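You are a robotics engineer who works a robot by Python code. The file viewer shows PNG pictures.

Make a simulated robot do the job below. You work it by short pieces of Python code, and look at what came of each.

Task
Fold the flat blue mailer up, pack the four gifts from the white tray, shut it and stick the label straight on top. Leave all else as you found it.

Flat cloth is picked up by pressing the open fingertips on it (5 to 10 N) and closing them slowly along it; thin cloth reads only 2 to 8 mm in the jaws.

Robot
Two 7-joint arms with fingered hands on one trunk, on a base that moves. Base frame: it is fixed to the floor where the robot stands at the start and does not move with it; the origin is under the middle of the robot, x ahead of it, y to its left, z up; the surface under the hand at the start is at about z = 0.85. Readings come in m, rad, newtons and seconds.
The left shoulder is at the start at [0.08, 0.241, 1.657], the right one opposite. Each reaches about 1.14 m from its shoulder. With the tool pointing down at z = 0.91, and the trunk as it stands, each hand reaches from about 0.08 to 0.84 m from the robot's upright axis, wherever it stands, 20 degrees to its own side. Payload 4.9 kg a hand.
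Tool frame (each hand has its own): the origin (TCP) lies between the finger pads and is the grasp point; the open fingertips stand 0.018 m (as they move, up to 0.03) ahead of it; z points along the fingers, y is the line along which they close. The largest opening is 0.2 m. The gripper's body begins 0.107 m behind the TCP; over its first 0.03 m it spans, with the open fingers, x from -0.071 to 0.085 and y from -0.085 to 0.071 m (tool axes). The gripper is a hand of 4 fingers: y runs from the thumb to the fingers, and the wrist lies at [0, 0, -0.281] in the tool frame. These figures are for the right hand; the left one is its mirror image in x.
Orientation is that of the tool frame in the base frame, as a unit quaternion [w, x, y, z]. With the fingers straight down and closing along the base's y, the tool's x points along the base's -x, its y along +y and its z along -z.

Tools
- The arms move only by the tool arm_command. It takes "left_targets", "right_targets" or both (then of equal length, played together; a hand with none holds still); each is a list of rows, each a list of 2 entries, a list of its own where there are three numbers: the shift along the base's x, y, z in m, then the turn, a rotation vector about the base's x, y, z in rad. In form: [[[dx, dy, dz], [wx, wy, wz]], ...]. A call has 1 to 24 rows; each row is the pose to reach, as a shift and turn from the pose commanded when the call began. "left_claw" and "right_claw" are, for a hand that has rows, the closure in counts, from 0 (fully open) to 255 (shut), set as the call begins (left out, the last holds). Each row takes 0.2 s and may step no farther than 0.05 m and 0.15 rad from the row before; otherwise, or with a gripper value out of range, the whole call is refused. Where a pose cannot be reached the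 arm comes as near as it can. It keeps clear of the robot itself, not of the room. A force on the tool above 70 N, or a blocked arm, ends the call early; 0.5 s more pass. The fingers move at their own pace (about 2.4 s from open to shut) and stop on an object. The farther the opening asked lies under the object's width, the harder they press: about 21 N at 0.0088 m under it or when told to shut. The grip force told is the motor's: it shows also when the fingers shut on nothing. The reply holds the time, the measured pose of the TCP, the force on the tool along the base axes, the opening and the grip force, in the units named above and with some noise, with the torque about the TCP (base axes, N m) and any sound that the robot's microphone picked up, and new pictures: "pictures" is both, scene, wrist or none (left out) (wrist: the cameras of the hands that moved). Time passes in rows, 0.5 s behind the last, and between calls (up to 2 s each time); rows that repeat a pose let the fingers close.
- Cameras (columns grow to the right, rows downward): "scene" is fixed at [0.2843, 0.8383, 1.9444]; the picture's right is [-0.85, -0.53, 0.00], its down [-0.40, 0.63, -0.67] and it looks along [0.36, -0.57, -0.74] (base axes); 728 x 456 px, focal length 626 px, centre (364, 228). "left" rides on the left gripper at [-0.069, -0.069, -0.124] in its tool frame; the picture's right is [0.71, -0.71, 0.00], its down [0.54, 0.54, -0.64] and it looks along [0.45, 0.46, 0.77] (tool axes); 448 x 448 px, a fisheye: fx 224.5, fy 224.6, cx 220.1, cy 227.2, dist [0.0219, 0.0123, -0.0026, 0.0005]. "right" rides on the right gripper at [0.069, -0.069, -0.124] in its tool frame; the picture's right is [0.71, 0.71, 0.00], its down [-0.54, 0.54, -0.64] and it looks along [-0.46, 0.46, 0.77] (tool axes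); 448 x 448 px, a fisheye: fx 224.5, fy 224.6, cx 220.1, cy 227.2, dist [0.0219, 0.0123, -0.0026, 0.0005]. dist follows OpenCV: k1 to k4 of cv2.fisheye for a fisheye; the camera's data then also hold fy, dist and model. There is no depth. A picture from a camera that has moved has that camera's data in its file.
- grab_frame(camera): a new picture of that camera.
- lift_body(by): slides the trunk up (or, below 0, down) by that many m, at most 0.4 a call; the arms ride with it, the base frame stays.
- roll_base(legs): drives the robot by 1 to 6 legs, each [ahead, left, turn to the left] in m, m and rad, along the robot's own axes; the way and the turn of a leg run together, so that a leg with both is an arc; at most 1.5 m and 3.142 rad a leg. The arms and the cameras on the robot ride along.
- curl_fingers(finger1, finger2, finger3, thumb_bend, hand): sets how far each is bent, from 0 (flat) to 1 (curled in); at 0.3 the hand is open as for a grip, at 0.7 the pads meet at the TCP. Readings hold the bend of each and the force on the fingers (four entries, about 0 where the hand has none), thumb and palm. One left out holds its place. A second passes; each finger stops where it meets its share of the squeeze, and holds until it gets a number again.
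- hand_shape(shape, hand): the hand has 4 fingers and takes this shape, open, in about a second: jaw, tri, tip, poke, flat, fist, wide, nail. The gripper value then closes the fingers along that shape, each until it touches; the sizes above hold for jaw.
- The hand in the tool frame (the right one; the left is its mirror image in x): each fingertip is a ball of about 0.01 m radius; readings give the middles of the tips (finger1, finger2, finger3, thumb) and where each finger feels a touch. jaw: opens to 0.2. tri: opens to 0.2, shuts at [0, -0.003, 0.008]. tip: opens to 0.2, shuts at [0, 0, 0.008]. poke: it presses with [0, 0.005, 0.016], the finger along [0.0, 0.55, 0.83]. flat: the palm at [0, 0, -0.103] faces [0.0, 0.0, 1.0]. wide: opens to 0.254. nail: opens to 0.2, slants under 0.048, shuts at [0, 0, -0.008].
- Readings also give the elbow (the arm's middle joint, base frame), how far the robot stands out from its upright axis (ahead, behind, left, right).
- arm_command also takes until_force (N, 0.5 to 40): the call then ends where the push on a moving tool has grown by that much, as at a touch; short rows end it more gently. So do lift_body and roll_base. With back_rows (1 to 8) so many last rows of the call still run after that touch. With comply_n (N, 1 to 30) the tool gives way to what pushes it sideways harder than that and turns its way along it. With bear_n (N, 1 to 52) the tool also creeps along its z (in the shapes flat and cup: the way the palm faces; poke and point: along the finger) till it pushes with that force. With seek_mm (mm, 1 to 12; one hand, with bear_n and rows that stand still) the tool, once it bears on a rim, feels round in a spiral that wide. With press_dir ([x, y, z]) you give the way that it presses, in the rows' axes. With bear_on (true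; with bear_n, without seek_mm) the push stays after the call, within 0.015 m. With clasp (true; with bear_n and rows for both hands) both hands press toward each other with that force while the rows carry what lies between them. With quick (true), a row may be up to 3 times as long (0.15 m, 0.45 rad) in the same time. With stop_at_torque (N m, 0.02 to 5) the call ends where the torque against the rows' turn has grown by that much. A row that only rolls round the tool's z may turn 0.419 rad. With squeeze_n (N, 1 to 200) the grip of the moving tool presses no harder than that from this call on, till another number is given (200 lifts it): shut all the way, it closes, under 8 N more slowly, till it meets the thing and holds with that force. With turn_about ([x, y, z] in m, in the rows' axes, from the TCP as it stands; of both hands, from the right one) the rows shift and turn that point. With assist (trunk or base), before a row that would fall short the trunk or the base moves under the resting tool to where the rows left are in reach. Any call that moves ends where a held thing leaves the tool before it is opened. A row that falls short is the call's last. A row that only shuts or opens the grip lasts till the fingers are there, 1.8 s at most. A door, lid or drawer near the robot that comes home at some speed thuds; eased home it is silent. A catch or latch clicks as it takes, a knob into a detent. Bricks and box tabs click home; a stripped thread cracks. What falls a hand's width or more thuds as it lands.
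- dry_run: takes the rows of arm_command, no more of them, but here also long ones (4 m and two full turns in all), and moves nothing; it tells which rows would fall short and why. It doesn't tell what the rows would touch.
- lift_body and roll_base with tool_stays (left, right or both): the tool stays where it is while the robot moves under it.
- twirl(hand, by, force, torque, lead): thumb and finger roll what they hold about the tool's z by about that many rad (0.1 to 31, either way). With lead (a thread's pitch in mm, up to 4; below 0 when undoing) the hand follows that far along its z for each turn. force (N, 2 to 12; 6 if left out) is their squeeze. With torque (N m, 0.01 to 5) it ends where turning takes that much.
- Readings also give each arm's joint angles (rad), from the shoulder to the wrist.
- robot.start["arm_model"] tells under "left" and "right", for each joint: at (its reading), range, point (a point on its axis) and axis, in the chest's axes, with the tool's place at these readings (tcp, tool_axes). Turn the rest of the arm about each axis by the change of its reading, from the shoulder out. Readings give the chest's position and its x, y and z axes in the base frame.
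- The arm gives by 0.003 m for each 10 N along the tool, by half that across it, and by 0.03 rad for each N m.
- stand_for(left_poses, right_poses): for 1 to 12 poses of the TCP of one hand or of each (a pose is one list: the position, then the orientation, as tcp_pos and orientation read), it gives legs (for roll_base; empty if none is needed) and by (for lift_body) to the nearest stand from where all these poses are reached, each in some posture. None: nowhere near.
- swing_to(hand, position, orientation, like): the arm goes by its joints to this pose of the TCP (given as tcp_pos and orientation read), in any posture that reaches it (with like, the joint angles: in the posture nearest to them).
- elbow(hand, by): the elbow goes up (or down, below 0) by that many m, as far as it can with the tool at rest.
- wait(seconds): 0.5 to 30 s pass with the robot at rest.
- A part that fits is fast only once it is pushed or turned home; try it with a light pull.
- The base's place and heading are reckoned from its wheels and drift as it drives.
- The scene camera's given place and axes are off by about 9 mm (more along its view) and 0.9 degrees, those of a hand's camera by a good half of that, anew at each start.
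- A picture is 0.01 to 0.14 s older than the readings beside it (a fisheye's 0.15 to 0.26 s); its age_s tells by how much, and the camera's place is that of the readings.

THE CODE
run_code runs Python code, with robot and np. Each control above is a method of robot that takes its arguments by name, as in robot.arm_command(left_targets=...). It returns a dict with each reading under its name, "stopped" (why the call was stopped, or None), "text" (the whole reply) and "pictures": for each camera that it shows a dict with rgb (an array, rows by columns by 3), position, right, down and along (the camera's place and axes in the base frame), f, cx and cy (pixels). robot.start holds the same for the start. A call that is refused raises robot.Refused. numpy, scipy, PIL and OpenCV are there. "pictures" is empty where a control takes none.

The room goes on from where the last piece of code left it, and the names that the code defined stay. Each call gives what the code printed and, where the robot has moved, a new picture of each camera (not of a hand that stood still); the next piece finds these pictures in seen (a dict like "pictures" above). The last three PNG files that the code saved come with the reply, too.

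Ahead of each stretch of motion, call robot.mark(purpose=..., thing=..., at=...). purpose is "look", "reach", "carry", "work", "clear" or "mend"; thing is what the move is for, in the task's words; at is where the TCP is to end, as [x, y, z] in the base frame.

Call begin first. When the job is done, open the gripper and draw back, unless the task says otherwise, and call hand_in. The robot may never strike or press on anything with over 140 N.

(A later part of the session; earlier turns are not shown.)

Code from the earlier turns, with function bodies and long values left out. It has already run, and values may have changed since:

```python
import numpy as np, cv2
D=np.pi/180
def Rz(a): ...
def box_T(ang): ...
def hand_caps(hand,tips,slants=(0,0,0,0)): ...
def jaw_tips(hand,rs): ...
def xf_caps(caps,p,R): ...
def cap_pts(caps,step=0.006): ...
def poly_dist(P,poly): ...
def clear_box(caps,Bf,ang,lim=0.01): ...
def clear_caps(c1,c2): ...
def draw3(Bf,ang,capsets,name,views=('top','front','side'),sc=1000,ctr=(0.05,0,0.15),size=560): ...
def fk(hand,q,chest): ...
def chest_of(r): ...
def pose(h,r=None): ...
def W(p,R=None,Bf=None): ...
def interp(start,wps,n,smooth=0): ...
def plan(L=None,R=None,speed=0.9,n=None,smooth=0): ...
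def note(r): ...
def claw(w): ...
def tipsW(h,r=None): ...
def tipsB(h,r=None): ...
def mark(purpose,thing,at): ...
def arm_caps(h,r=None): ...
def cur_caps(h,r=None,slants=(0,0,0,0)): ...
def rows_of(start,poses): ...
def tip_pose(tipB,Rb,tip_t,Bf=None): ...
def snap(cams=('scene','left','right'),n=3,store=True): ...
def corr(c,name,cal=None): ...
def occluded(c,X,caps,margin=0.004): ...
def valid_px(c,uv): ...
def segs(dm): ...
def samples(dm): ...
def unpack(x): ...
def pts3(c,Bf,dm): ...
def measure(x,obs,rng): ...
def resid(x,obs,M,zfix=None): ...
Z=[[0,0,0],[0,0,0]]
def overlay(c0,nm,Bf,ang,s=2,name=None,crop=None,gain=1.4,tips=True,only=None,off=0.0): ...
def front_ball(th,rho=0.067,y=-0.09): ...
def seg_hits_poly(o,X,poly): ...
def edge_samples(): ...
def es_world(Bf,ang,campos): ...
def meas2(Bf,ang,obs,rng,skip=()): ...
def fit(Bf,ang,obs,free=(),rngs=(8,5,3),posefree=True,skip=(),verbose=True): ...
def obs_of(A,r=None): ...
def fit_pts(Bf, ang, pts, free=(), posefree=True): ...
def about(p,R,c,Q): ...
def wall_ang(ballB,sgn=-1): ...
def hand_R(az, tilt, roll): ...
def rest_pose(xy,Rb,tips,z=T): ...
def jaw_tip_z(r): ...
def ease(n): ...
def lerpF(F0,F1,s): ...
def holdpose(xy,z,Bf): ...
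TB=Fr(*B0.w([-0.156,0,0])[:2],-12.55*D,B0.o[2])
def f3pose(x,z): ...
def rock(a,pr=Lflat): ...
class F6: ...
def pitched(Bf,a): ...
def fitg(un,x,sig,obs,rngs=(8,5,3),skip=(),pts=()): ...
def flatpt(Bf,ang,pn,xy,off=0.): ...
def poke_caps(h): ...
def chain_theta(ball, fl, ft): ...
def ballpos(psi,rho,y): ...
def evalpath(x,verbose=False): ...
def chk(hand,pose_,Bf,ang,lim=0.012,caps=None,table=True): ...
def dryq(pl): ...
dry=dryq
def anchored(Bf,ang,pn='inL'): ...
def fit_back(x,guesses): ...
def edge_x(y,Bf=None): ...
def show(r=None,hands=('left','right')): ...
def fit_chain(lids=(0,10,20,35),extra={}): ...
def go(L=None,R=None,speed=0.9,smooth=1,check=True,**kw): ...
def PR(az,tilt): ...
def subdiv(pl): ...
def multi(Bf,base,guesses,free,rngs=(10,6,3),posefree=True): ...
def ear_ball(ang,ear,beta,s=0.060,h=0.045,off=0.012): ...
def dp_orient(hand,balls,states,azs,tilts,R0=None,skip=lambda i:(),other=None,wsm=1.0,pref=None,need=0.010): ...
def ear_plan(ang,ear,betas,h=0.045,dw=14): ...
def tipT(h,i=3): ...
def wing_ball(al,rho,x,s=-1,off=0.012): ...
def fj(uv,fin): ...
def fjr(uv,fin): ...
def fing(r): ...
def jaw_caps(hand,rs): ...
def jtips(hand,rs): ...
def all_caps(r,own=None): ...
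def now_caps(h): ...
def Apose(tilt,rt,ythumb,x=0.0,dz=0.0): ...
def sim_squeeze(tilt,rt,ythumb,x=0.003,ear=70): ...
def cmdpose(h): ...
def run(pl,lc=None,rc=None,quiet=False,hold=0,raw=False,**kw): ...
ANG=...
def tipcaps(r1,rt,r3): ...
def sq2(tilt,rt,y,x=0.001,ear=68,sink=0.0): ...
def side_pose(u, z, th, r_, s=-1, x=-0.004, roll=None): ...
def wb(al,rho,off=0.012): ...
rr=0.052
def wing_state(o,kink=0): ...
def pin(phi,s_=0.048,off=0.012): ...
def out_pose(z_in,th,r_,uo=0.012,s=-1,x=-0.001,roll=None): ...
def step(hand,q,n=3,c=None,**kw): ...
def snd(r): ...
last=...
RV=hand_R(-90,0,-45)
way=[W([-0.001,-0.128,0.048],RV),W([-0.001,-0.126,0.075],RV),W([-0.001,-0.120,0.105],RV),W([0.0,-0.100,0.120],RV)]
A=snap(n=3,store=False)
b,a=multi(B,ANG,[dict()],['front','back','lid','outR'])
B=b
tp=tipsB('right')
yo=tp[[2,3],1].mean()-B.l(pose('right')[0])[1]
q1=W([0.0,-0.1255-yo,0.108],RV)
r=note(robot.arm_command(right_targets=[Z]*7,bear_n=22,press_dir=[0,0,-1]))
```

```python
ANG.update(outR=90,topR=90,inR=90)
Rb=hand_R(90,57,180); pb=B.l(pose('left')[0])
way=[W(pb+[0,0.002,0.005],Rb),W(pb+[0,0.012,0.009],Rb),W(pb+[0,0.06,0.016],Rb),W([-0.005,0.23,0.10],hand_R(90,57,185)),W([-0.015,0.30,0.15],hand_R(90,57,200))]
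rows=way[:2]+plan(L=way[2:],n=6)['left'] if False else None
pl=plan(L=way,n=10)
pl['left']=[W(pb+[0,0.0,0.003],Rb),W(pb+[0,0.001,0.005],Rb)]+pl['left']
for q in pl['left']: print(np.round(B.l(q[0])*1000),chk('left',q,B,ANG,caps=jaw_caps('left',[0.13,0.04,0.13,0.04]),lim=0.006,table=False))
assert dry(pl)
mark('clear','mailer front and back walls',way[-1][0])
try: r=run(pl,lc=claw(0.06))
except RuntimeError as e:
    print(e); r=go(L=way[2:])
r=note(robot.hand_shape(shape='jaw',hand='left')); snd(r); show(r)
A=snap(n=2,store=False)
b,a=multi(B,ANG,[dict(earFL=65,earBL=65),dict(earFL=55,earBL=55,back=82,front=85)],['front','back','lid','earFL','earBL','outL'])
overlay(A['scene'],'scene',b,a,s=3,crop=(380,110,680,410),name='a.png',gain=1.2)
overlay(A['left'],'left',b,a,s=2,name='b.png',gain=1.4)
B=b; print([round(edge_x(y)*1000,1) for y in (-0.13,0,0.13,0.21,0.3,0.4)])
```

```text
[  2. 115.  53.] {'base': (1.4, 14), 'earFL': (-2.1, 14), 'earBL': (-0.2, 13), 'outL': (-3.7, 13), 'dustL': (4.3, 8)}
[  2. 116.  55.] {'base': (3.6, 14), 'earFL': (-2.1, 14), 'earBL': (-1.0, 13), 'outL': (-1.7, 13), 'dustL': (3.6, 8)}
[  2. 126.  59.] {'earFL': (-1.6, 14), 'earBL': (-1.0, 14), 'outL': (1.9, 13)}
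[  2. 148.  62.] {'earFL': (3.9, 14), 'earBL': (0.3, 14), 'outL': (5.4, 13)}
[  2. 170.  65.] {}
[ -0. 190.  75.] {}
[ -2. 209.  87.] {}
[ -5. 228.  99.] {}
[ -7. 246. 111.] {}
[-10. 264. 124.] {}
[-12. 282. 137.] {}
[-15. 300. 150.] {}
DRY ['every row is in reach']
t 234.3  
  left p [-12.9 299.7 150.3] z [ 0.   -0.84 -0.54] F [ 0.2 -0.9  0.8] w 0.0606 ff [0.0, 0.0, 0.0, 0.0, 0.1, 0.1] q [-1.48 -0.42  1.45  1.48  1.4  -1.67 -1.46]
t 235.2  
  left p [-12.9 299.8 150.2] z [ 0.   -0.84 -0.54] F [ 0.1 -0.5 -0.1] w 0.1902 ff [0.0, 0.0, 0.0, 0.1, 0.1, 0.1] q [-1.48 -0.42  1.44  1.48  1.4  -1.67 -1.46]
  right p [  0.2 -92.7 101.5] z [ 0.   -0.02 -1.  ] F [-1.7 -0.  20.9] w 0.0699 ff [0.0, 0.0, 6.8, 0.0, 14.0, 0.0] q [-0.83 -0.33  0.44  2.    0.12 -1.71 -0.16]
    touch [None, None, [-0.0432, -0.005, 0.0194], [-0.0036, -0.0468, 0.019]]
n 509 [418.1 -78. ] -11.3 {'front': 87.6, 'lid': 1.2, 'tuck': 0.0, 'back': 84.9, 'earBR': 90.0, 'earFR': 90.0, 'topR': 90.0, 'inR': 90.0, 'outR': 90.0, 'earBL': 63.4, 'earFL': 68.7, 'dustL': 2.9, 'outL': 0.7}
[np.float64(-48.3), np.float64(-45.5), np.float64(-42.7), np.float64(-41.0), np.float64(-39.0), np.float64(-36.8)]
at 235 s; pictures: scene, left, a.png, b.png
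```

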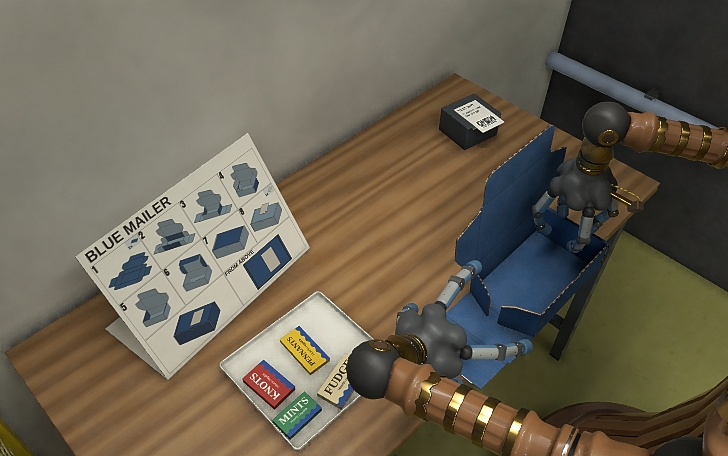

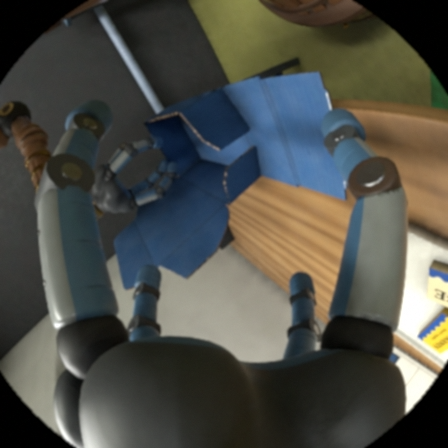

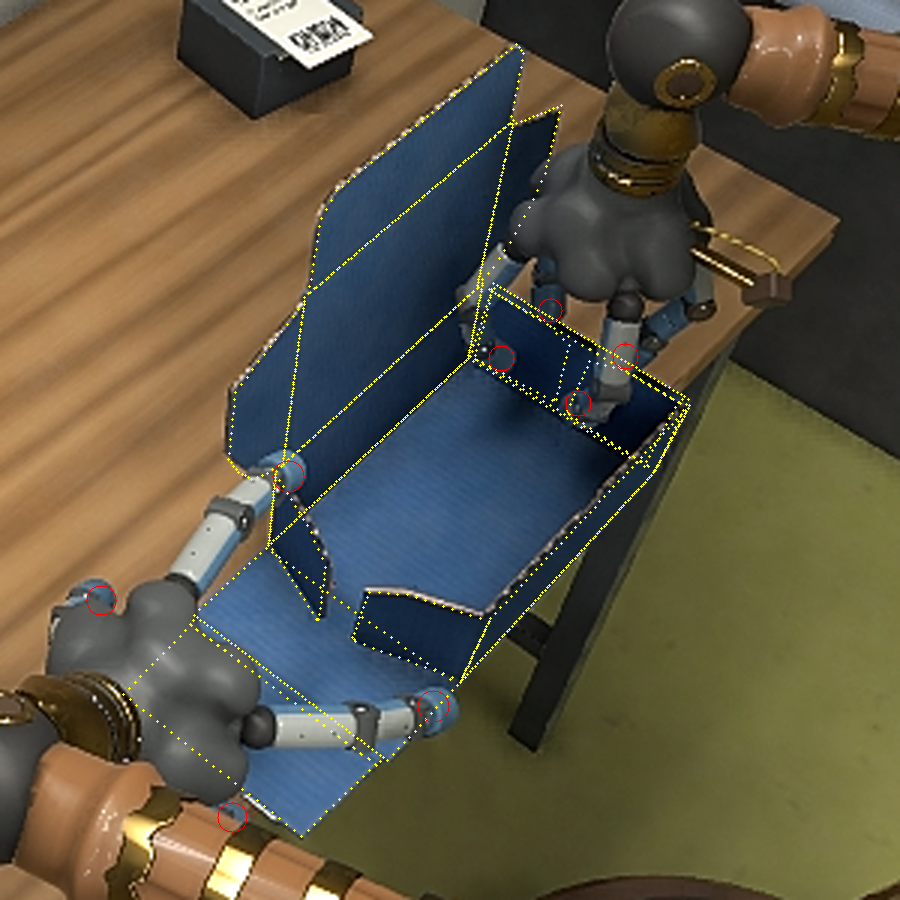

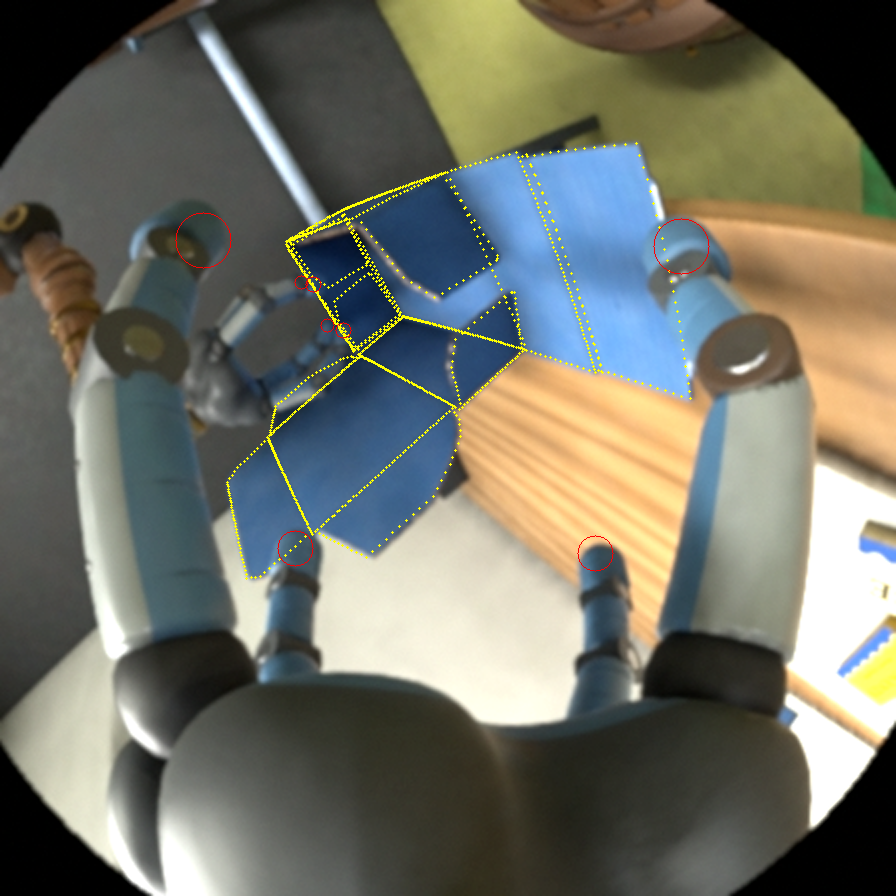

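```python
ANG.update(a)
def tab_clear(hand,q,rs):
    Pp,Rr,I=cap_pts(xf_caps(jaw_caps(hand,rs),*q),0.004); Pl=TB.l(Pp)
    dx=np.maximum(-Pl[:,0],0); dz=np.maximum(Pl[:,2],0); d=np.hypot(dx,dz)-Rr
    k=d.argmin(); return round(d[k]*1000,1),int(I[k])
def Lhook(x,y,z,az,th,r_):
    Rb=Rz(az-90)@hand_R(90,th,225); lat=Rz(az-90)@np.array([0,-np.cos(th*D),np.sin(th*D)])
    return W(np.array([x,y,z])-lat*0.7071*r_-Rb[:,2]*0.008,Rb)
for az,th,x,y in[(110,80,-0.063,0.292),(120,80,-0.063,0.292),(125,75,-0.063,0.292),(120,85,-0.063,0.29)]:
    q=Lhook(x,y,-0.018,az,th,0.015)
    print(az,th,np.round(B.l(q[0]+(q[1]@jtips('left',0.015).T).T)*1000).tolist(),tab_clear('left',q,0.015),chk('left',q,B,ANG,caps=jaw_caps('left',0.015),lim=0.02,table=False)); dry(plan(L=[q]))
rR=0.075
def Rear(y,z,th=22): return side_pose(-0.131-y,z,th,rR,s=-1,x=0.001)
wayR=[W([0.0,-0.090,0.125],RV),Rear(0.03,0.135,12),Rear(0.12,0.115,20),Rear(0.162,0.10),Rear(0.165,0.075),Rear(0.163,0.057)]
plR=plan(R=wayR,smooth=1,speed=0.7)
for q in plR['right']: print(np.round(B.l(q[0])*1000),chk('right',q,B,ANG,caps=jaw_caps('right',rR),lim=0.01,table=False))
dry(plR)
```

```text
110 80 [[-73.0, 288.0, -18.0], [-53.0, 296.0, -18.0], [-54.0, 299.0, -39.0], [-74.0, 292.0, -39.0]] (np.float64(-2.6), 5) {'inL': (2.8, 2)}
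DRY ['left hand would fall short: row 6 (row 6: joint 1 at its end (1 is at the shoulder); short by 0.023 m and 0.087 rad; the last pose is in reach with the trunk moved by -0.1 m; with assist the robot looks for a place from which the rows are in reach)']
120 80 [[-72.0, 287.0, -18.0], [-54.0, 297.0, -18.0], [-56.0, 300.0, -39.0], [-74.0, 290.0, -39.0]] (np.float64(2.3), 5) {'inL': (3.0, 2)}
DRY ['every row is in reach']
125 75 [[-72.0, 286.0, -18.0], [-54.0, 298.0, -18.0], [-57.0, 303.0, -38.0], [-75.0, 290.0, -38.0]] (np.float64(3.8), 5) {'inL': (1.8, 2)}
DRY ['every row is in reach']
120 85 [[-72.0, 285.0, -18.0], [-54.0, 295.0, -18.0], [-55.0, 297.0, -39.0], [-73.0, 286.0, -39.0]] (np.float64(2.9), 5) {'inL': (3.8, 2)}
DRY ['left hand would fall short: row 7 (row 7: joint 1 at its end (1 is at the shoulder); short by 0.018 m and 0.087 rad; the last pose is in reach with the trunk moved by -0.1 m; with assist the robot looks for a place from which the rows are in reach)']
[  0. -75. 121.] {}
[  1. -47. 128.] {}
[  1. -13. 126.] {}
[  1.  20. 119.] {}
[  1.  53. 108.] {}
[ 1. 84. 96.] {}
[  1. 105.  75.] {'earFL': (5.6, 2), 'earBL': (1.0, 6)}
[  1. 111.  45.] {'base': (3.8, 10), 'front': (9.4, 12), 'back': (9.6, 9), 'earFL': (8.9, 2), 'earBL': (4.6, 6)}
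DRY ['every row is in reach']
at 235 s; pictures: scene
```

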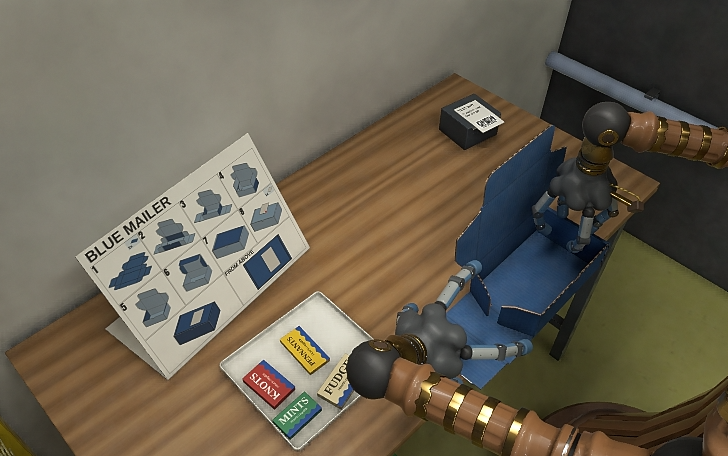

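```python
for az,th,x,y,z in[(135,70,-0.064,0.286,-0.022),(135,75,-0.064,0.284,-0.022),(145,70,-0.063,0.280,-0.022)]:
    q=Lhook(x,y,z,az,th,0.015)
    print(az,th,np.round(B.l(q[0]+(q[1]@jtips('left',0.015).T).T)*1000).tolist(),tab_clear('left',q,0.015),chk('left',q,B,ANG,caps=jaw_caps('left',0.015),lim=0.02,table=False)); dry(plan(L=[q]))
wayR=[W([0.0,-0.090,0.125],RV),Rear(0.03,0.135,12),Rear(0.125,0.122,20),Rear(0.170,0.108),Rear(0.171,0.080),Rear(0.166,0.057)]
plR=plan(R=wayR,smooth=1,n=14)
for q in plR['right']: print(np.round(B.l(q[0])*1000),chk('right',q,B,ANG,caps=jaw_caps('right',rR),lim=0.01,table=False))
print(robot.start['arm_model']['left'].keys() if isinstance(robot.start['arm_model']['left'],dict) else robot.start['arm_model']['left'])
print(robot.start['arm_model']['left'])
```

```text
135 70 [[-71.0, 278.0, -22.0], [-56.0, 293.0, -22.0], [-62.0, 299.0, -42.0], [-77.0, 284.0, -42.0]] (np.float64(6.9), 6) {'inL': (3.0, 2)}
DRY ['every row is in reach']
135 75 [[-71.0, 276.0, -22.0], [-56.0, 291.0, -22.0], [-60.0, 295.0, -42.0], [-75.0, 280.0, -42.0]] (np.float64(6.8), 6) {'inL': (3.7, 6)}
DRY ['every row is in reach']
145 70 [[-69.0, 271.0, -22.0], [-57.0, 289.0, -22.0], [-63.0, 293.0, -42.0], [-75.0, 275.0, -42.0]] (np.float64(7.2), 6) {'inL': (0.3, 5)}
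DRY ['every row is in reach']
[  0. -87. 118.] {}
[  0. -72. 126.] {}
[  1. -53. 129.] {}
[  1. -33. 130.] {}
[  1. -13. 129.] {}
[  1.   7. 125.] {}
[  1.  27. 121.] {}
[  1.  48. 117.] {}
[  1.  68. 112.] {}
[  1.  88. 106.] {}
[  1. 105.  97.] {}
[  1. 116.  84.] {}
[  1. 117.  65.] {'earBL': (9.4, 6)}
[  1. 114.  45.] {'base': (3.8, 10), 'front': (9.4, 12), 'back': (9.6, 9), 'earBL': (7.3, 6)}
dict_keys(['at', 'range', 'point', 'axis', 'slides', 'tcp', 'tool_axes'])
{'at': [-0.15813, 0.29618, 0.07069, 1.63223, -0.02234, -1.9251, 1.65352], 'range': [[-1.8675, 1.8675], [-1.15192, 2.16421], [-2.56563, 2.56563], [0.03491, 2.56563], [-2.86234, 2.86234], [-2.00713, 2.00713], [-3.00197, 3.00197]], 'point': [[0.0736, 0.2421, 0.1106], [0.074, 0.242, 0.0003], [0.1132, 0.2358, -0.1279], [0.2439, 0.2179, -0.4148], [0.3816, 0.2055, -0.4069], [0.6433, 0.1838, -0.3079], [0.6438, 0.1838, -0.3779]], 'axis': [[-0.0036, 0.0007, 1.0], [-0.1575, -0.9875, 0.0001], [-0.2917, 0.0466, 0.9554], [-0.0905, -0.9957, 0.021], [-0.9325, 0.0773, -0.3527], [-0.0827, -0.9966, 0.0001], [-0.0062, 0.0007, 1.0]], 'slides': [False, False, False, False, False, False, False], 'tcp': [0.6451, 0.1836, -0.5886], 'tool_axes': [[-1.0, 0.0001, -0.0062], [0.0001, 1.0, -0.0007], [0.0062, -0.0007, -1.0]]}
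at 235 s; pictures: scene
```

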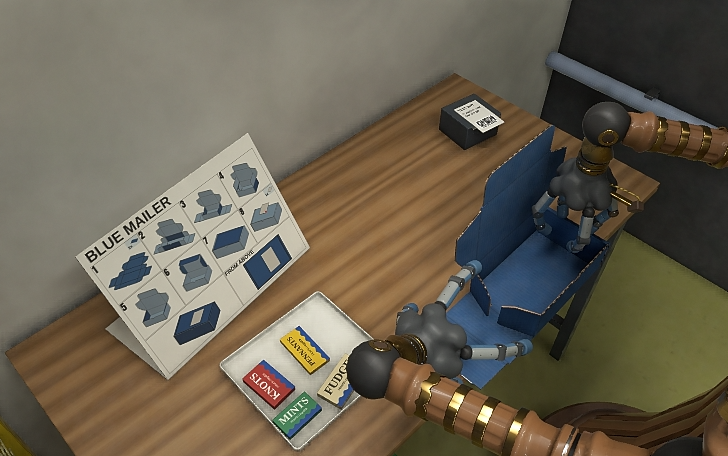

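```python
rh=0.015
wayL=[Lhook(-0.045,0.305,0.15,105,60,rh),Lhook(-0.085,0.325,0.10,122,66,rh),Lhook(-0.105,0.328,0.03,132,70,rh),Lhook(-0.098,0.320,-0.020,135,72,rh)]
pl=plan(L=wayL,R=wayR,smooth=1,n=16)
for i,(q,qr) in enumerate(zip(pl['left'],pl['right'])):
    rt=max(rh,0.105-0.1*max(0,(i+1)*0.2-0.4)/2.4)
    print(np.round(B.l(q[0])*1000),round(rt,3),tab_clear('left',q,rt),chk('left',q,B,ANG,caps=jaw_caps('left',rt),lim=0.015,table=False),clear_caps(xf_caps(jaw_caps('left',rt),*q),xf_caps(jaw_caps('right',rR),*qr))[0])
assert dry(pl)
mark('reach','mailer left ears and left side wall',wayR[-1][0])
r=run(pl,lc=claw(2*rh-0.02),rc=claw(2*rR-0.02),hold=1); snd(r)
print(np.round(tipsB('left')*1000).tolist(),np.round(tipsB('right')*1000).tolist())
```

```text
[-18. 302. 149.] 0.105 (np.float64(56.7), 14) {} 245.9
[-22. 304. 149.] 0.105 (np.float64(62.2), 14) {} 247.4
[-27. 306. 148.] 0.097 (np.float64(72.0), 14) {} 246.3
[-32. 309. 147.] 0.088 (np.float64(81.1), 14) {} 234.9
[-36. 311. 147.] 0.08 (np.float64(89.4), 14) {} 220.0
[-41. 313. 146.] 0.072 (np.float64(91.7), 10) {} 205.5
[-46. 316. 144.] 0.063 (np.float64(91.8), 10) {} 192.3
[-54. 319. 137.] 0.055 (np.float64(88.2), 9) {} 180.6
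[-64. 324. 126.] 0.047 (np.float64(79.6), 9) {} 171.1
[-75. 328. 112.] 0.038 (np.float64(71.7), 9) {} 164.1
[-86. 332.  97.] 0.03 (np.float64(66.8), 9) {} 158.7
[-96. 335.  77.] 0.022 (np.float64(61.9), 9) {} 153.0
[-104.  336.   52.] 0.015 (np.float64(56.9), 10) {} 151.0
[-109.  335.   26.] 0.015 (np.float64(51.2), 10) {} 150.5
[-109.  332.   -1.] 0.015 (np.float64(45.2), 6) {} 151.5
[-106.  328.  -28.] 0.015 (np.float64(41.6), 6) {} 152.9
DRY ['every row is in reach']
t 239.7  
  left p [-108.2  327.9  -29.4] z [ 0.67 -0.68 -0.31] F [ 0.3  0.1 -0.1] w 0.0101 ff [0.1, 0.1, 0.0, 0.0, 0.0, 0.1] q [-0.56 -0.3   0.92  0.97  1.67 -1.35 -1.52]
  right p [  1.8 112.1  44.3] z [-0.    0.39 -0.92] F [-0.8 -0.4  0. ] w 0.129 ff [0.0, 0.0, 0.0, 0.1, 0.1, 0.1] q [-0.79 -0.18  0.28  1.71  0.36 -1.28 -0.12]
[[-108.0, 313.0, -23.0], [-93.0, 328.0, -22.0], [-99.0, 333.0, -42.0], [-112.0, 316.0, -43.0]] [[-51.0, 163.0, 58.0], [55.0, 164.0, 58.0], [54.0, 67.0, 17.0], [-52.0, 67.0, 17.0]]
at 240 s; pictures: scene, right, left
```

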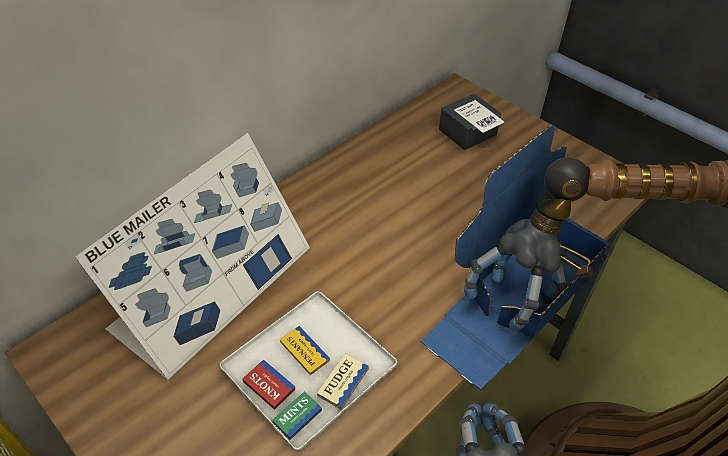

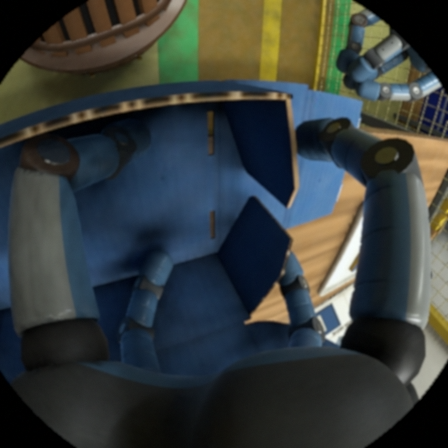

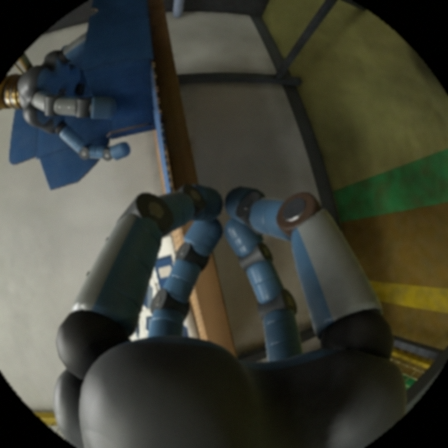

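```python
mark('work','mailer left ears',pose('right')[0]-[0,0,0.005])
r=note(robot.arm_command(right_targets=[Z]*7,bear_n=16,bear_on=True,press_dir=[0,0,-1])); show(r,('right',))
r=note(robot.curl_fingers(finger1=0.65,finger2=0.65,hand='right')); snd(r)
for i in range(4):
    print(r['t'],r['right_bend'],r['right_finger forces'],r['right_force'],np.round(tipsB('right')*1000).tolist())
    if min(r['right_bend'][:2])>0.6 or (i and r['right_bend']==last): break
    last=r['right_bend']; r=note(robot.wait(seconds=1.0)); snd(r)
A=snap(n=2,store=False)
b,a=multi(B,ANG,[dict(earFL=90,earBL=90),dict(earFL=98,earBL=98),dict(earFL=82,earBL=82)],['front','back','lid','earFL','earBL'])
overlay(A['scene'],'scene',b,a,s=4,crop=(410,190,630,400),name='a.png',gain=1.2)
overlay(A['right'],'right',b,a,s=2,name='b.png',gain=1.6)
```

```text
t 241.6  
  right p [  1.9 112.6  40.4] z [ 0.    0.37 -0.93] F [-1.5 -0.2 14. ] w 0.1296 ff [0.0, 0.0, 8.0, 0.0, 7.2, 0.0] q [-0.79 -0.17  0.27  1.7   0.34 -1.29 -0.11]
    touch [None, None, [-0.074, -0.0049, 0.019], [-0.0058, -0.0797, 0.0174]]
242.8 [0.49, 0.49, 0.44, 0.44] [0.0, 0.0, 8.0, 0.0, 7.4, 0.1] [-1.8, 1.6, 15.0] [[-41.0, 158.0, 44.0], [46.0, 158.0, 45.0], [54.0, 67.0, 14.0], [-52.0, 68.0, 14.0]]
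243.8 [0.49, 0.49, 0.44, 0.44] [0.0, 0.0, 8.0, 0.0, 7.4, 0.1] [-1.1, 1.6, 14.7] [[-41.0, 158.0, 44.0], [44.0, 157.0, 45.0], [54.0, 67.0, 14.0], [-52.0, 68.0, 14.0]]
n 301 [417.9 -78.4] -11.1 {'front': 87.9, 'lid': 3.1, 'tuck': 0.0, 'back': 83.6, 'earBR': 90.0, 'earFR': 90.0, 'topR': 90.0, 'inR': 90.0, 'outR': 90.0, 'earBL': 72.2, 'earFL': 77.0, 'dustL': 2.9, 'outL': 0.7}
at 244 s; pictures: scene, right, a.png, b.png
```

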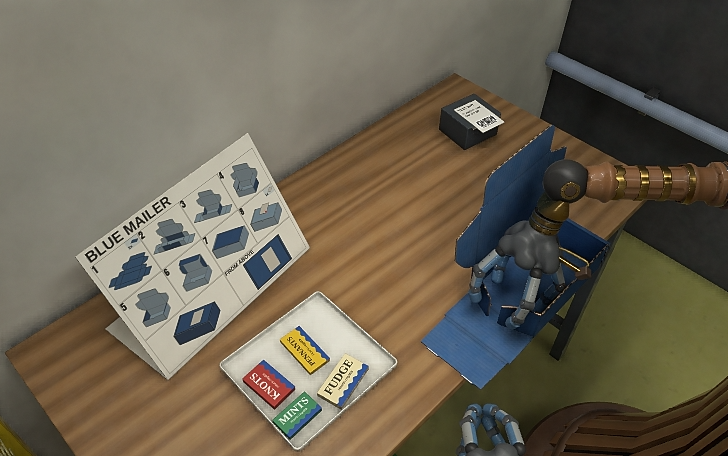

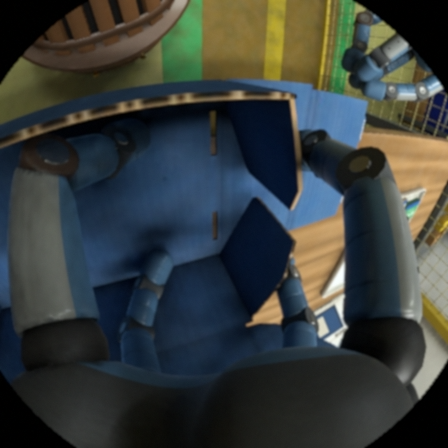

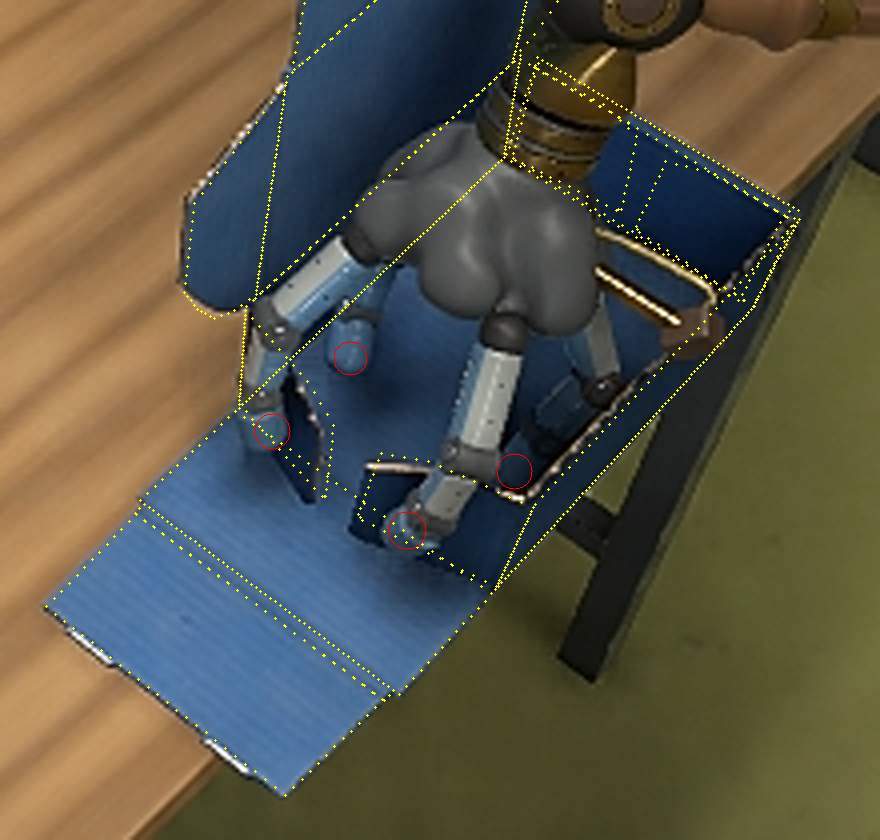

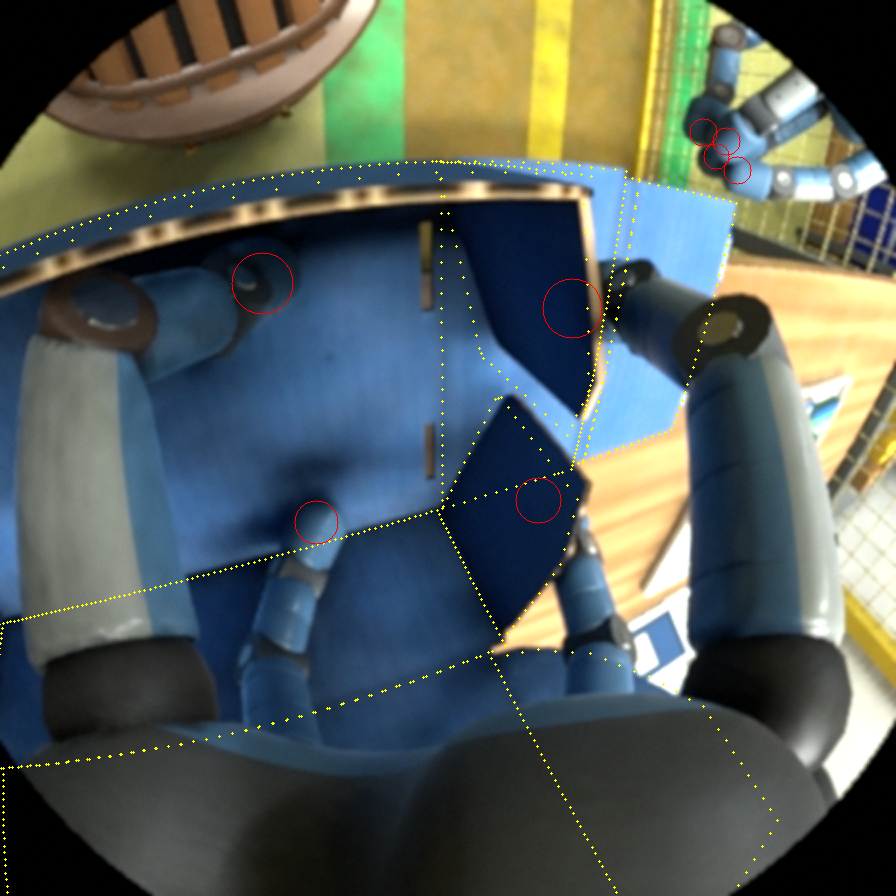

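```python
for k in range(4):
    r=note(robot.curl_fingers(finger1=0.66,finger2=0.66,hand='right')); snd(r)
    print(r['t'],r['right_bend'],r['right_finger forces'],r['right_force'],r['right_gripper_force'],np.round(tipsB('right')*1000).tolist())
    if min(r['right_bend'][:2])>0.6 or (k and r['right_bend']==last): break
    last=r['right_bend']
```

```text
244.9 [0.55, 0.55, 0.44, 0.44] [0.2, 0.3, 7.9, 0.1, 7.2, 0.0] [-1.7, 1.1, 14.9] 7.3 [[-28.0, 145.0, 41.0], [34.0, 147.0, 40.0], [54.0, 67.0, 14.0], [-52.0, 68.0, 14.0]]
245.9 [0.63, 0.62, 0.44, 0.44] [0.2, 0.3, 8.1, 0.1, 7.1, 0.0] [-1.4, 1.3, 14.9] 7.8 [[-15.0, 134.0, 38.0], [22.0, 135.0, 38.0], [54.0, 67.0, 14.0], [-52.0, 68.0, 14.0]]
at 246 s; pictures: scene, right
```

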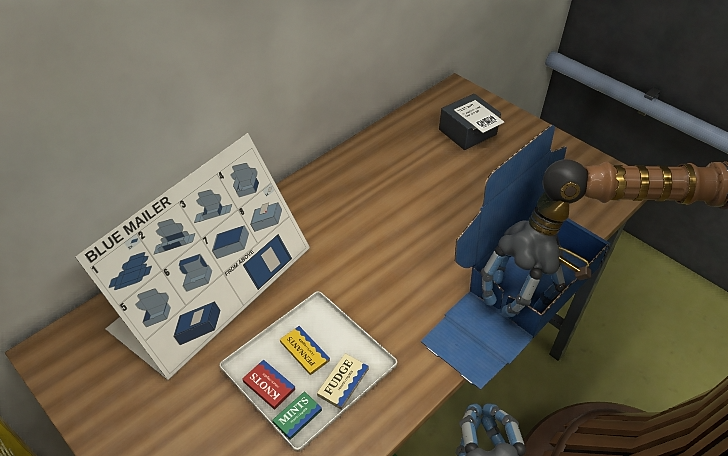

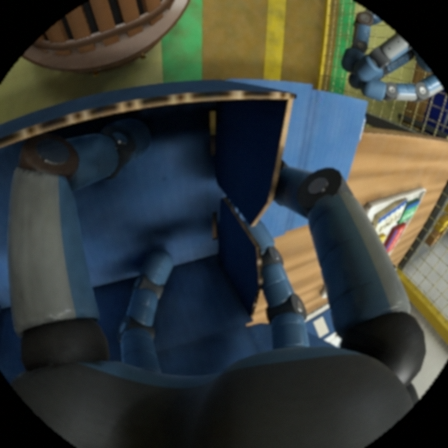

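```python
ANG.update(earFL=95,earBL=95)
def Lw(al,rho,off,x,az,th,r_):
    u,z=wb(al,rho,off); return Lhook(x,0.131+u,z,az,th,r_)
seqL=[(0,0.155,0.0235,-0.064,135,72),(8,0.155,0.019,-0.064,135,72),(18,0.153,0.016,-0.063,130,72),(30,0.150,0.013,-0.055,120,72),(42,0.146,0.012,-0.040,108,70),(55,0.142,0.012,-0.022,97,65),(67,0.140,0.012,-0.008,90,58)]
way=[Lw(*s,rh) for s in seqL]
cr=xf_caps(now_caps('right'),*pose('right'))
for s,q in zip(seqL,way):
    print(s[0],np.round(B.l(q[0]+(q[1]@jtips('left',rh).T).T)[:2]*1000).tolist(),tab_clear('left',q,rh),chk('left',q,B,{**ANG,'outL':s[0]},caps=jaw_caps('left',rh),lim=0.012,table=False),clear_caps(xf_caps(jaw_caps('left',rh),*q),cr)[0],chk('right',pose('right'),B,{**ANG,'outL':s[0]},caps=now_caps('right'),lim=0.02,table=False).get('outL'))
dry(plan(L=way))
```

```text
0 [[-71.0, 278.0, -22.0], [-56.0, 293.0, -22.0]] (np.float64(6.9), 6) {'inL': (2.3, 2)} 147.1 None
8 [[-71.0, 280.0, 4.0], [-56.0, 295.0, 4.0]] (np.float64(7.4), 6) {'inL': (-1.4, 2)} 138.8 None
18 [[-71.0, 275.0, 34.0], [-55.0, 288.0, 34.0]] (np.float64(13.5), 10) {'inL': (-4.3, 2)} 125.7 None
30 [[-64.0, 262.0, 65.0], [-46.0, 273.0, 65.0]] (np.float64(28.1), 8) {'inL': (-9.1, 2)} 108.1 None
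42 [[-50.0, 244.0, 90.0], [-30.0, 251.0, 90.0]] (np.float64(51.7), 8) {'inL': (-9.8, 1)} 86.7 (15.0, 6)
55 [[-33.0, 221.0, 111.0], [-11.0, 224.0, 111.0]] (np.float64(78.0), 9) {'inL': (-3.6, 1)} 64.2 (7.9, 6)
67 [[-19.0, 197.0, 126.0], [3.0, 197.0, 126.0]] (np.float64(96.8), 9) {'inL': (-0.0, 2)} 48.1 (0.4, 6)
DRY ['every row is in reach']
at 246 s; pictures: scene
```

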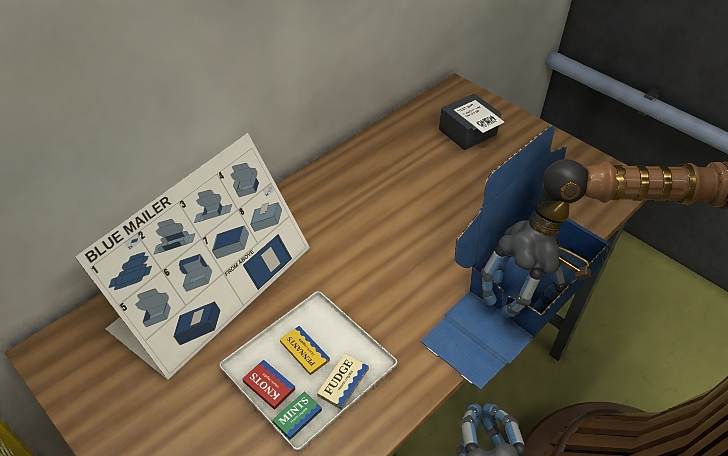

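```python
seqL=[(0,0.155,0.0235,-0.064,135,72),(8,0.155,0.020,-0.064,135,72),(18,0.153,0.020,-0.063,130,73),(30,0.151,0.020,-0.055,120,74),(42,0.147,0.018,-0.040,108,73),(54,0.143,0.014,-0.022,97,68),(64,0.140,0.012,-0.008,90,61)]
way=[Lw(*s,rh) for s in seqL]
mark('reach','mailer left side wall',way[0][0])
r=run(plan(L=[way[0]],n=3),until_force=5,quiet=True); assert not r['stopped']
mark('work','mailer left side wall',way[-1][0])
r=run(plan(L=way[1:],n=14),hold=1); snd(r); show(r,('right',))
A=snap(n=2,store=False)
b,a=multi(B,ANG,[dict(outL=62,inL=3),dict(outL=55,inL=15),dict(outL=66)],['outL','inL','earFL','earBL'])
overlay(A['scene'],'scene',b,a,s=4,crop=(400,190,630,420),name='a.png',gain=1.2)
overlay(A['left'],'left',b,a,s=2,name='b.png',gain=1.6)
```

```text
t 251.7  
  left p [ -7.1 215.8 117.9] z [ 0.   -0.87 -0.48] F [0.7 1.7 0.2] w 0.0099 ff [0.8, 0.0, 0.0, 0.0, 0.0, 0.0] q [-1.36 -0.19  1.43  1.42  1.21 -1.74 -1.09]
    touch [[-0.0222, 0.0059, 0.0141], None, None, None]
t 251.7  
  right p [  2.4 112.5  40.7] z [ 0.    0.37 -0.93] F [-0.6  0.7 15.8] w 0.0643 ff [0.3, 0.3, 7.7, 0.0, 7.4, 0.0] q [-0.79 -0.17  0.27  1.7   0.34 -1.28 -0.11]
    touch [None, [-0.0073, 0.0216, 0.0076], [-0.0752, -0.0055, 0.0182], [-0.0058, -0.0799, 0.0189]]
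n 268 [418.4 -78.3] -11.5 {'front': 87.6, 'lid': 1.2, 'tuck': 0.0, 'back': 84.9, 'earBR': 90.0, 'earFR': 90.0, 'topR': 90.0, 'inR': 90.0, 'outR': 90.0, 'earBL': 92.8, 'earFL': 93.6, 'dustL': 2.9, 'outL': 56.3, 'inL': 16.6}
at 252 s; pictures: scene, left, a.png, b.png
```

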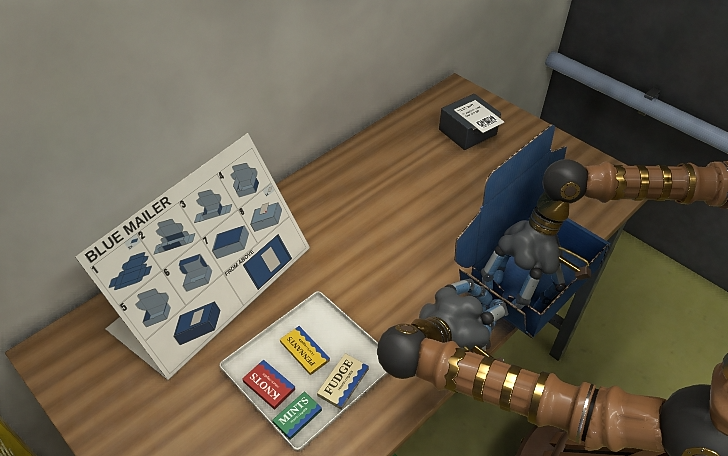

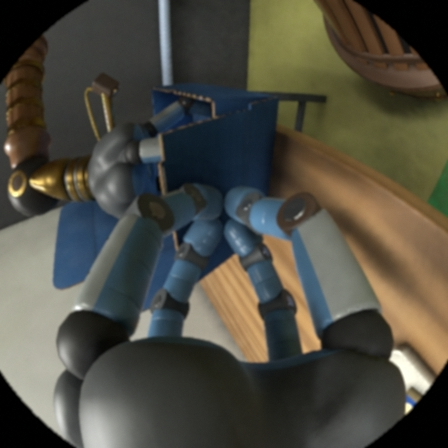

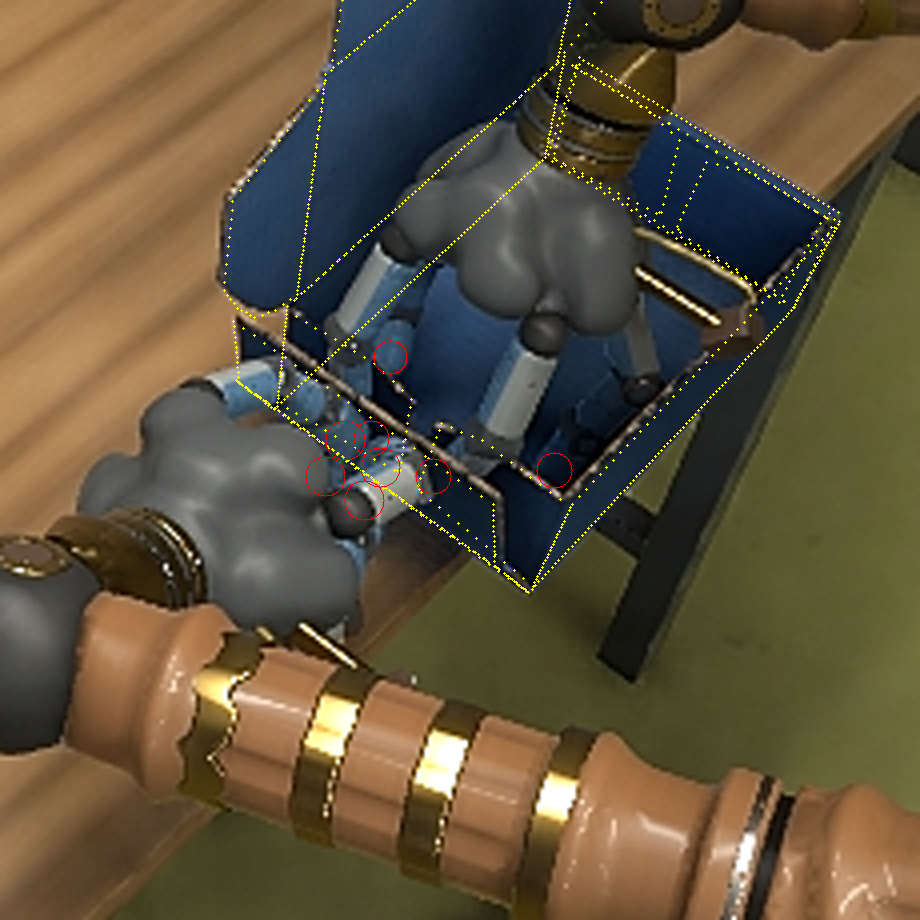

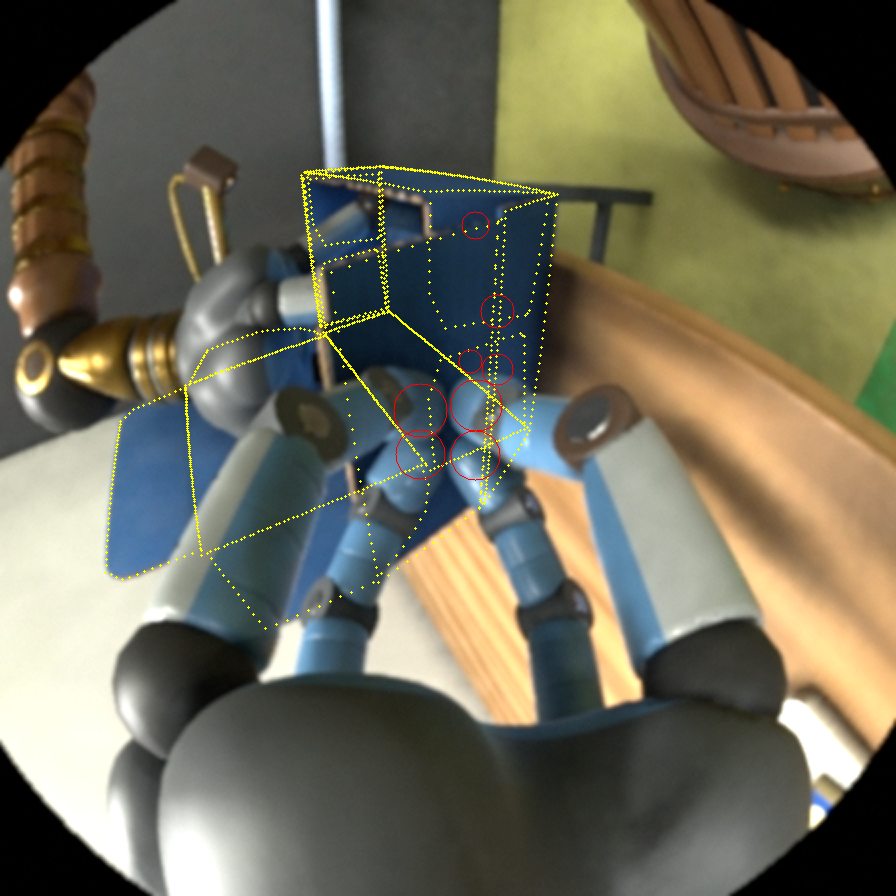

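```python
B=b; ANG.update(a)
def Lside(u,z,th,r_,x=-0.002): return side_pose(u,z,th,r_,s=1,x=x,roll=225)
qL=Lside(0.090,0.106,64,rr,x=-0.004)
print(chk('left',qL,B,{**ANG,'outL':45,'inL':13},caps=jaw_caps('left',rr),lim=0.02))
r=run(plan(L=[qL],n=4),lc=claw(0.084),hold=1); snd(r)
pb=B.l(pose('right')[0]); R22=hand_R(-90,22,-45)
wayR=[W(pb+[0,-0.002,0.025],R22),W(pb+[0,-0.006,0.060],R22),W([0.002,0.07,0.105],hand_R(-90,16,-45)),W([0.002,0.0,0.075],hand_R(-90,6,-45)),W([0.002,-0.042,0.045],RV),W([0.002,-0.046,0.025],RV)]
plR=plan(R=wayR,n=11,smooth=1); assert dry(plR)
for q in plR['right']: print(np.round(B.l(q[0])*1000),chk('right',q,B,{**ANG,'outL':45,'inL':13},caps=jaw_caps('right',0.04),lim=0.008,table=False))
mark('reach','mailer base',wayR[-1][0])
r=go(R=wayR,speed=0.55,rc=claw(0.06)); snd(r)
r=note(robot.arm_command(right_targets=[Z]*5,bear_n=16,bear_on=True,press_dir=[0,0,-1])); show(r)
A=snap(n=2,store=False)
b,a=multi(B,ANG,[dict(outL=45,inL=12,earFL=85,earBL=82),dict(outL=40,inL=20,earFL=80,earBL=78),dict(outL=50,inL=10,earFL=88,earBL=88)],['outL','inL','earFL','earBL','front','back','lid'])
overlay(A['scene'],'scene',b,a,s=4,crop=(400,190,630,420),name='a.png',gain=1.2)
overlay(A['left'],'left',b,a,s=2,name='b.png',gain=1.6)
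```

```text
{'inL': (-11.4, 5)}
t 253.9  
  left p [ -5.5 243.6  74.4] z [ 0.01 -0.9  -0.44] F [-0.4  1.  -0.4] w 0.0827 ff [0.0, 0.6, 0.0, 0.0, 0.0, 0.1] q [-1.71 -0.28  1.69  1.17  1.34 -1.66 -1.23]
    touch [None, [-0.0056, 0.0584, 0.0146], None, None]
DRY ['every row is in reach']
[  1. 111.  63.] {'earFL': (3.7, 2), 'earBL': (2.9, 6)}
[  2. 107.  84.] {'earFL': (3.4, 2), 'earBL': (1.7, 6)}
[ 2. 97. 98.] {}
[  2.  78. 102.] {}
[ 2. 57. 98.] {}
[ 2. 36. 91.] {}
[ 2. 16. 82.] {}
[ 2. -4. 71.] {}
[  2. -22.  59.] {}
[  2. -37.  44.] {}
[  2. -46.  25.] {'base': (3.5, 2)}
DRY ['every row is in reach']
t 256.2  
  right p [  2.4 -45.2  24.6] z [-0.01  0.02 -1.  ] F [0.  0.  0.7] w 0.0604 ff [0.0, 0.1, 0.0, 0.0, 0.1, 0.0] q [-0.75 -0.26  0.32  1.78  0.1  -1.52 -0.15]
t 257.7  
  left p [ -5.4 243.4  74.1] z [ 0.   -0.9  -0.44] F [-0.   0.3 -0.3] w 0.0834 ff [0.0, 0.4, 0.1, 0.0, 0.1, 0.0] q [-1.71 -0.28  1.69  1.17  1.34 -1.66 -1.23]
    touch [None, [-0.0061, 0.0634, 0.005], None, None]
  right p [  2.3 -44.6  20.9] z [ 0.    0.01 -1.  ] F [ 0.7 -1.5 12.8] w 0.0614 ff [0.1, 3.1, 5.2, 0.1, 8.7, 0.0] q [-0.76 -0.25  0.32  1.76  0.09 -1.52 -0.14]
    touch [None, [-0.0023, 0.0384, 0.0192], [-0.0373, -0.0023, 0.0193], [-0.0028, -0.0408, 0.0191]]
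n 186 [421.4 -69.9] -11.3 {'front': 86.7, 'lid': 0.4, 'tuck': 0.0, 'back': 85.5, 'earBR': 90.0, 'earFR': 90.0, 'topR': 90.0, 'inR': 90.0, 'outR': 90.0, 'earBL': 87.0, 'earFL': 89.2, 'dustL': 2.9, 'outL': 41.4, 'inL': 10.7}
at 258 s; pictures: scene, right, left, a.png, b.png
```

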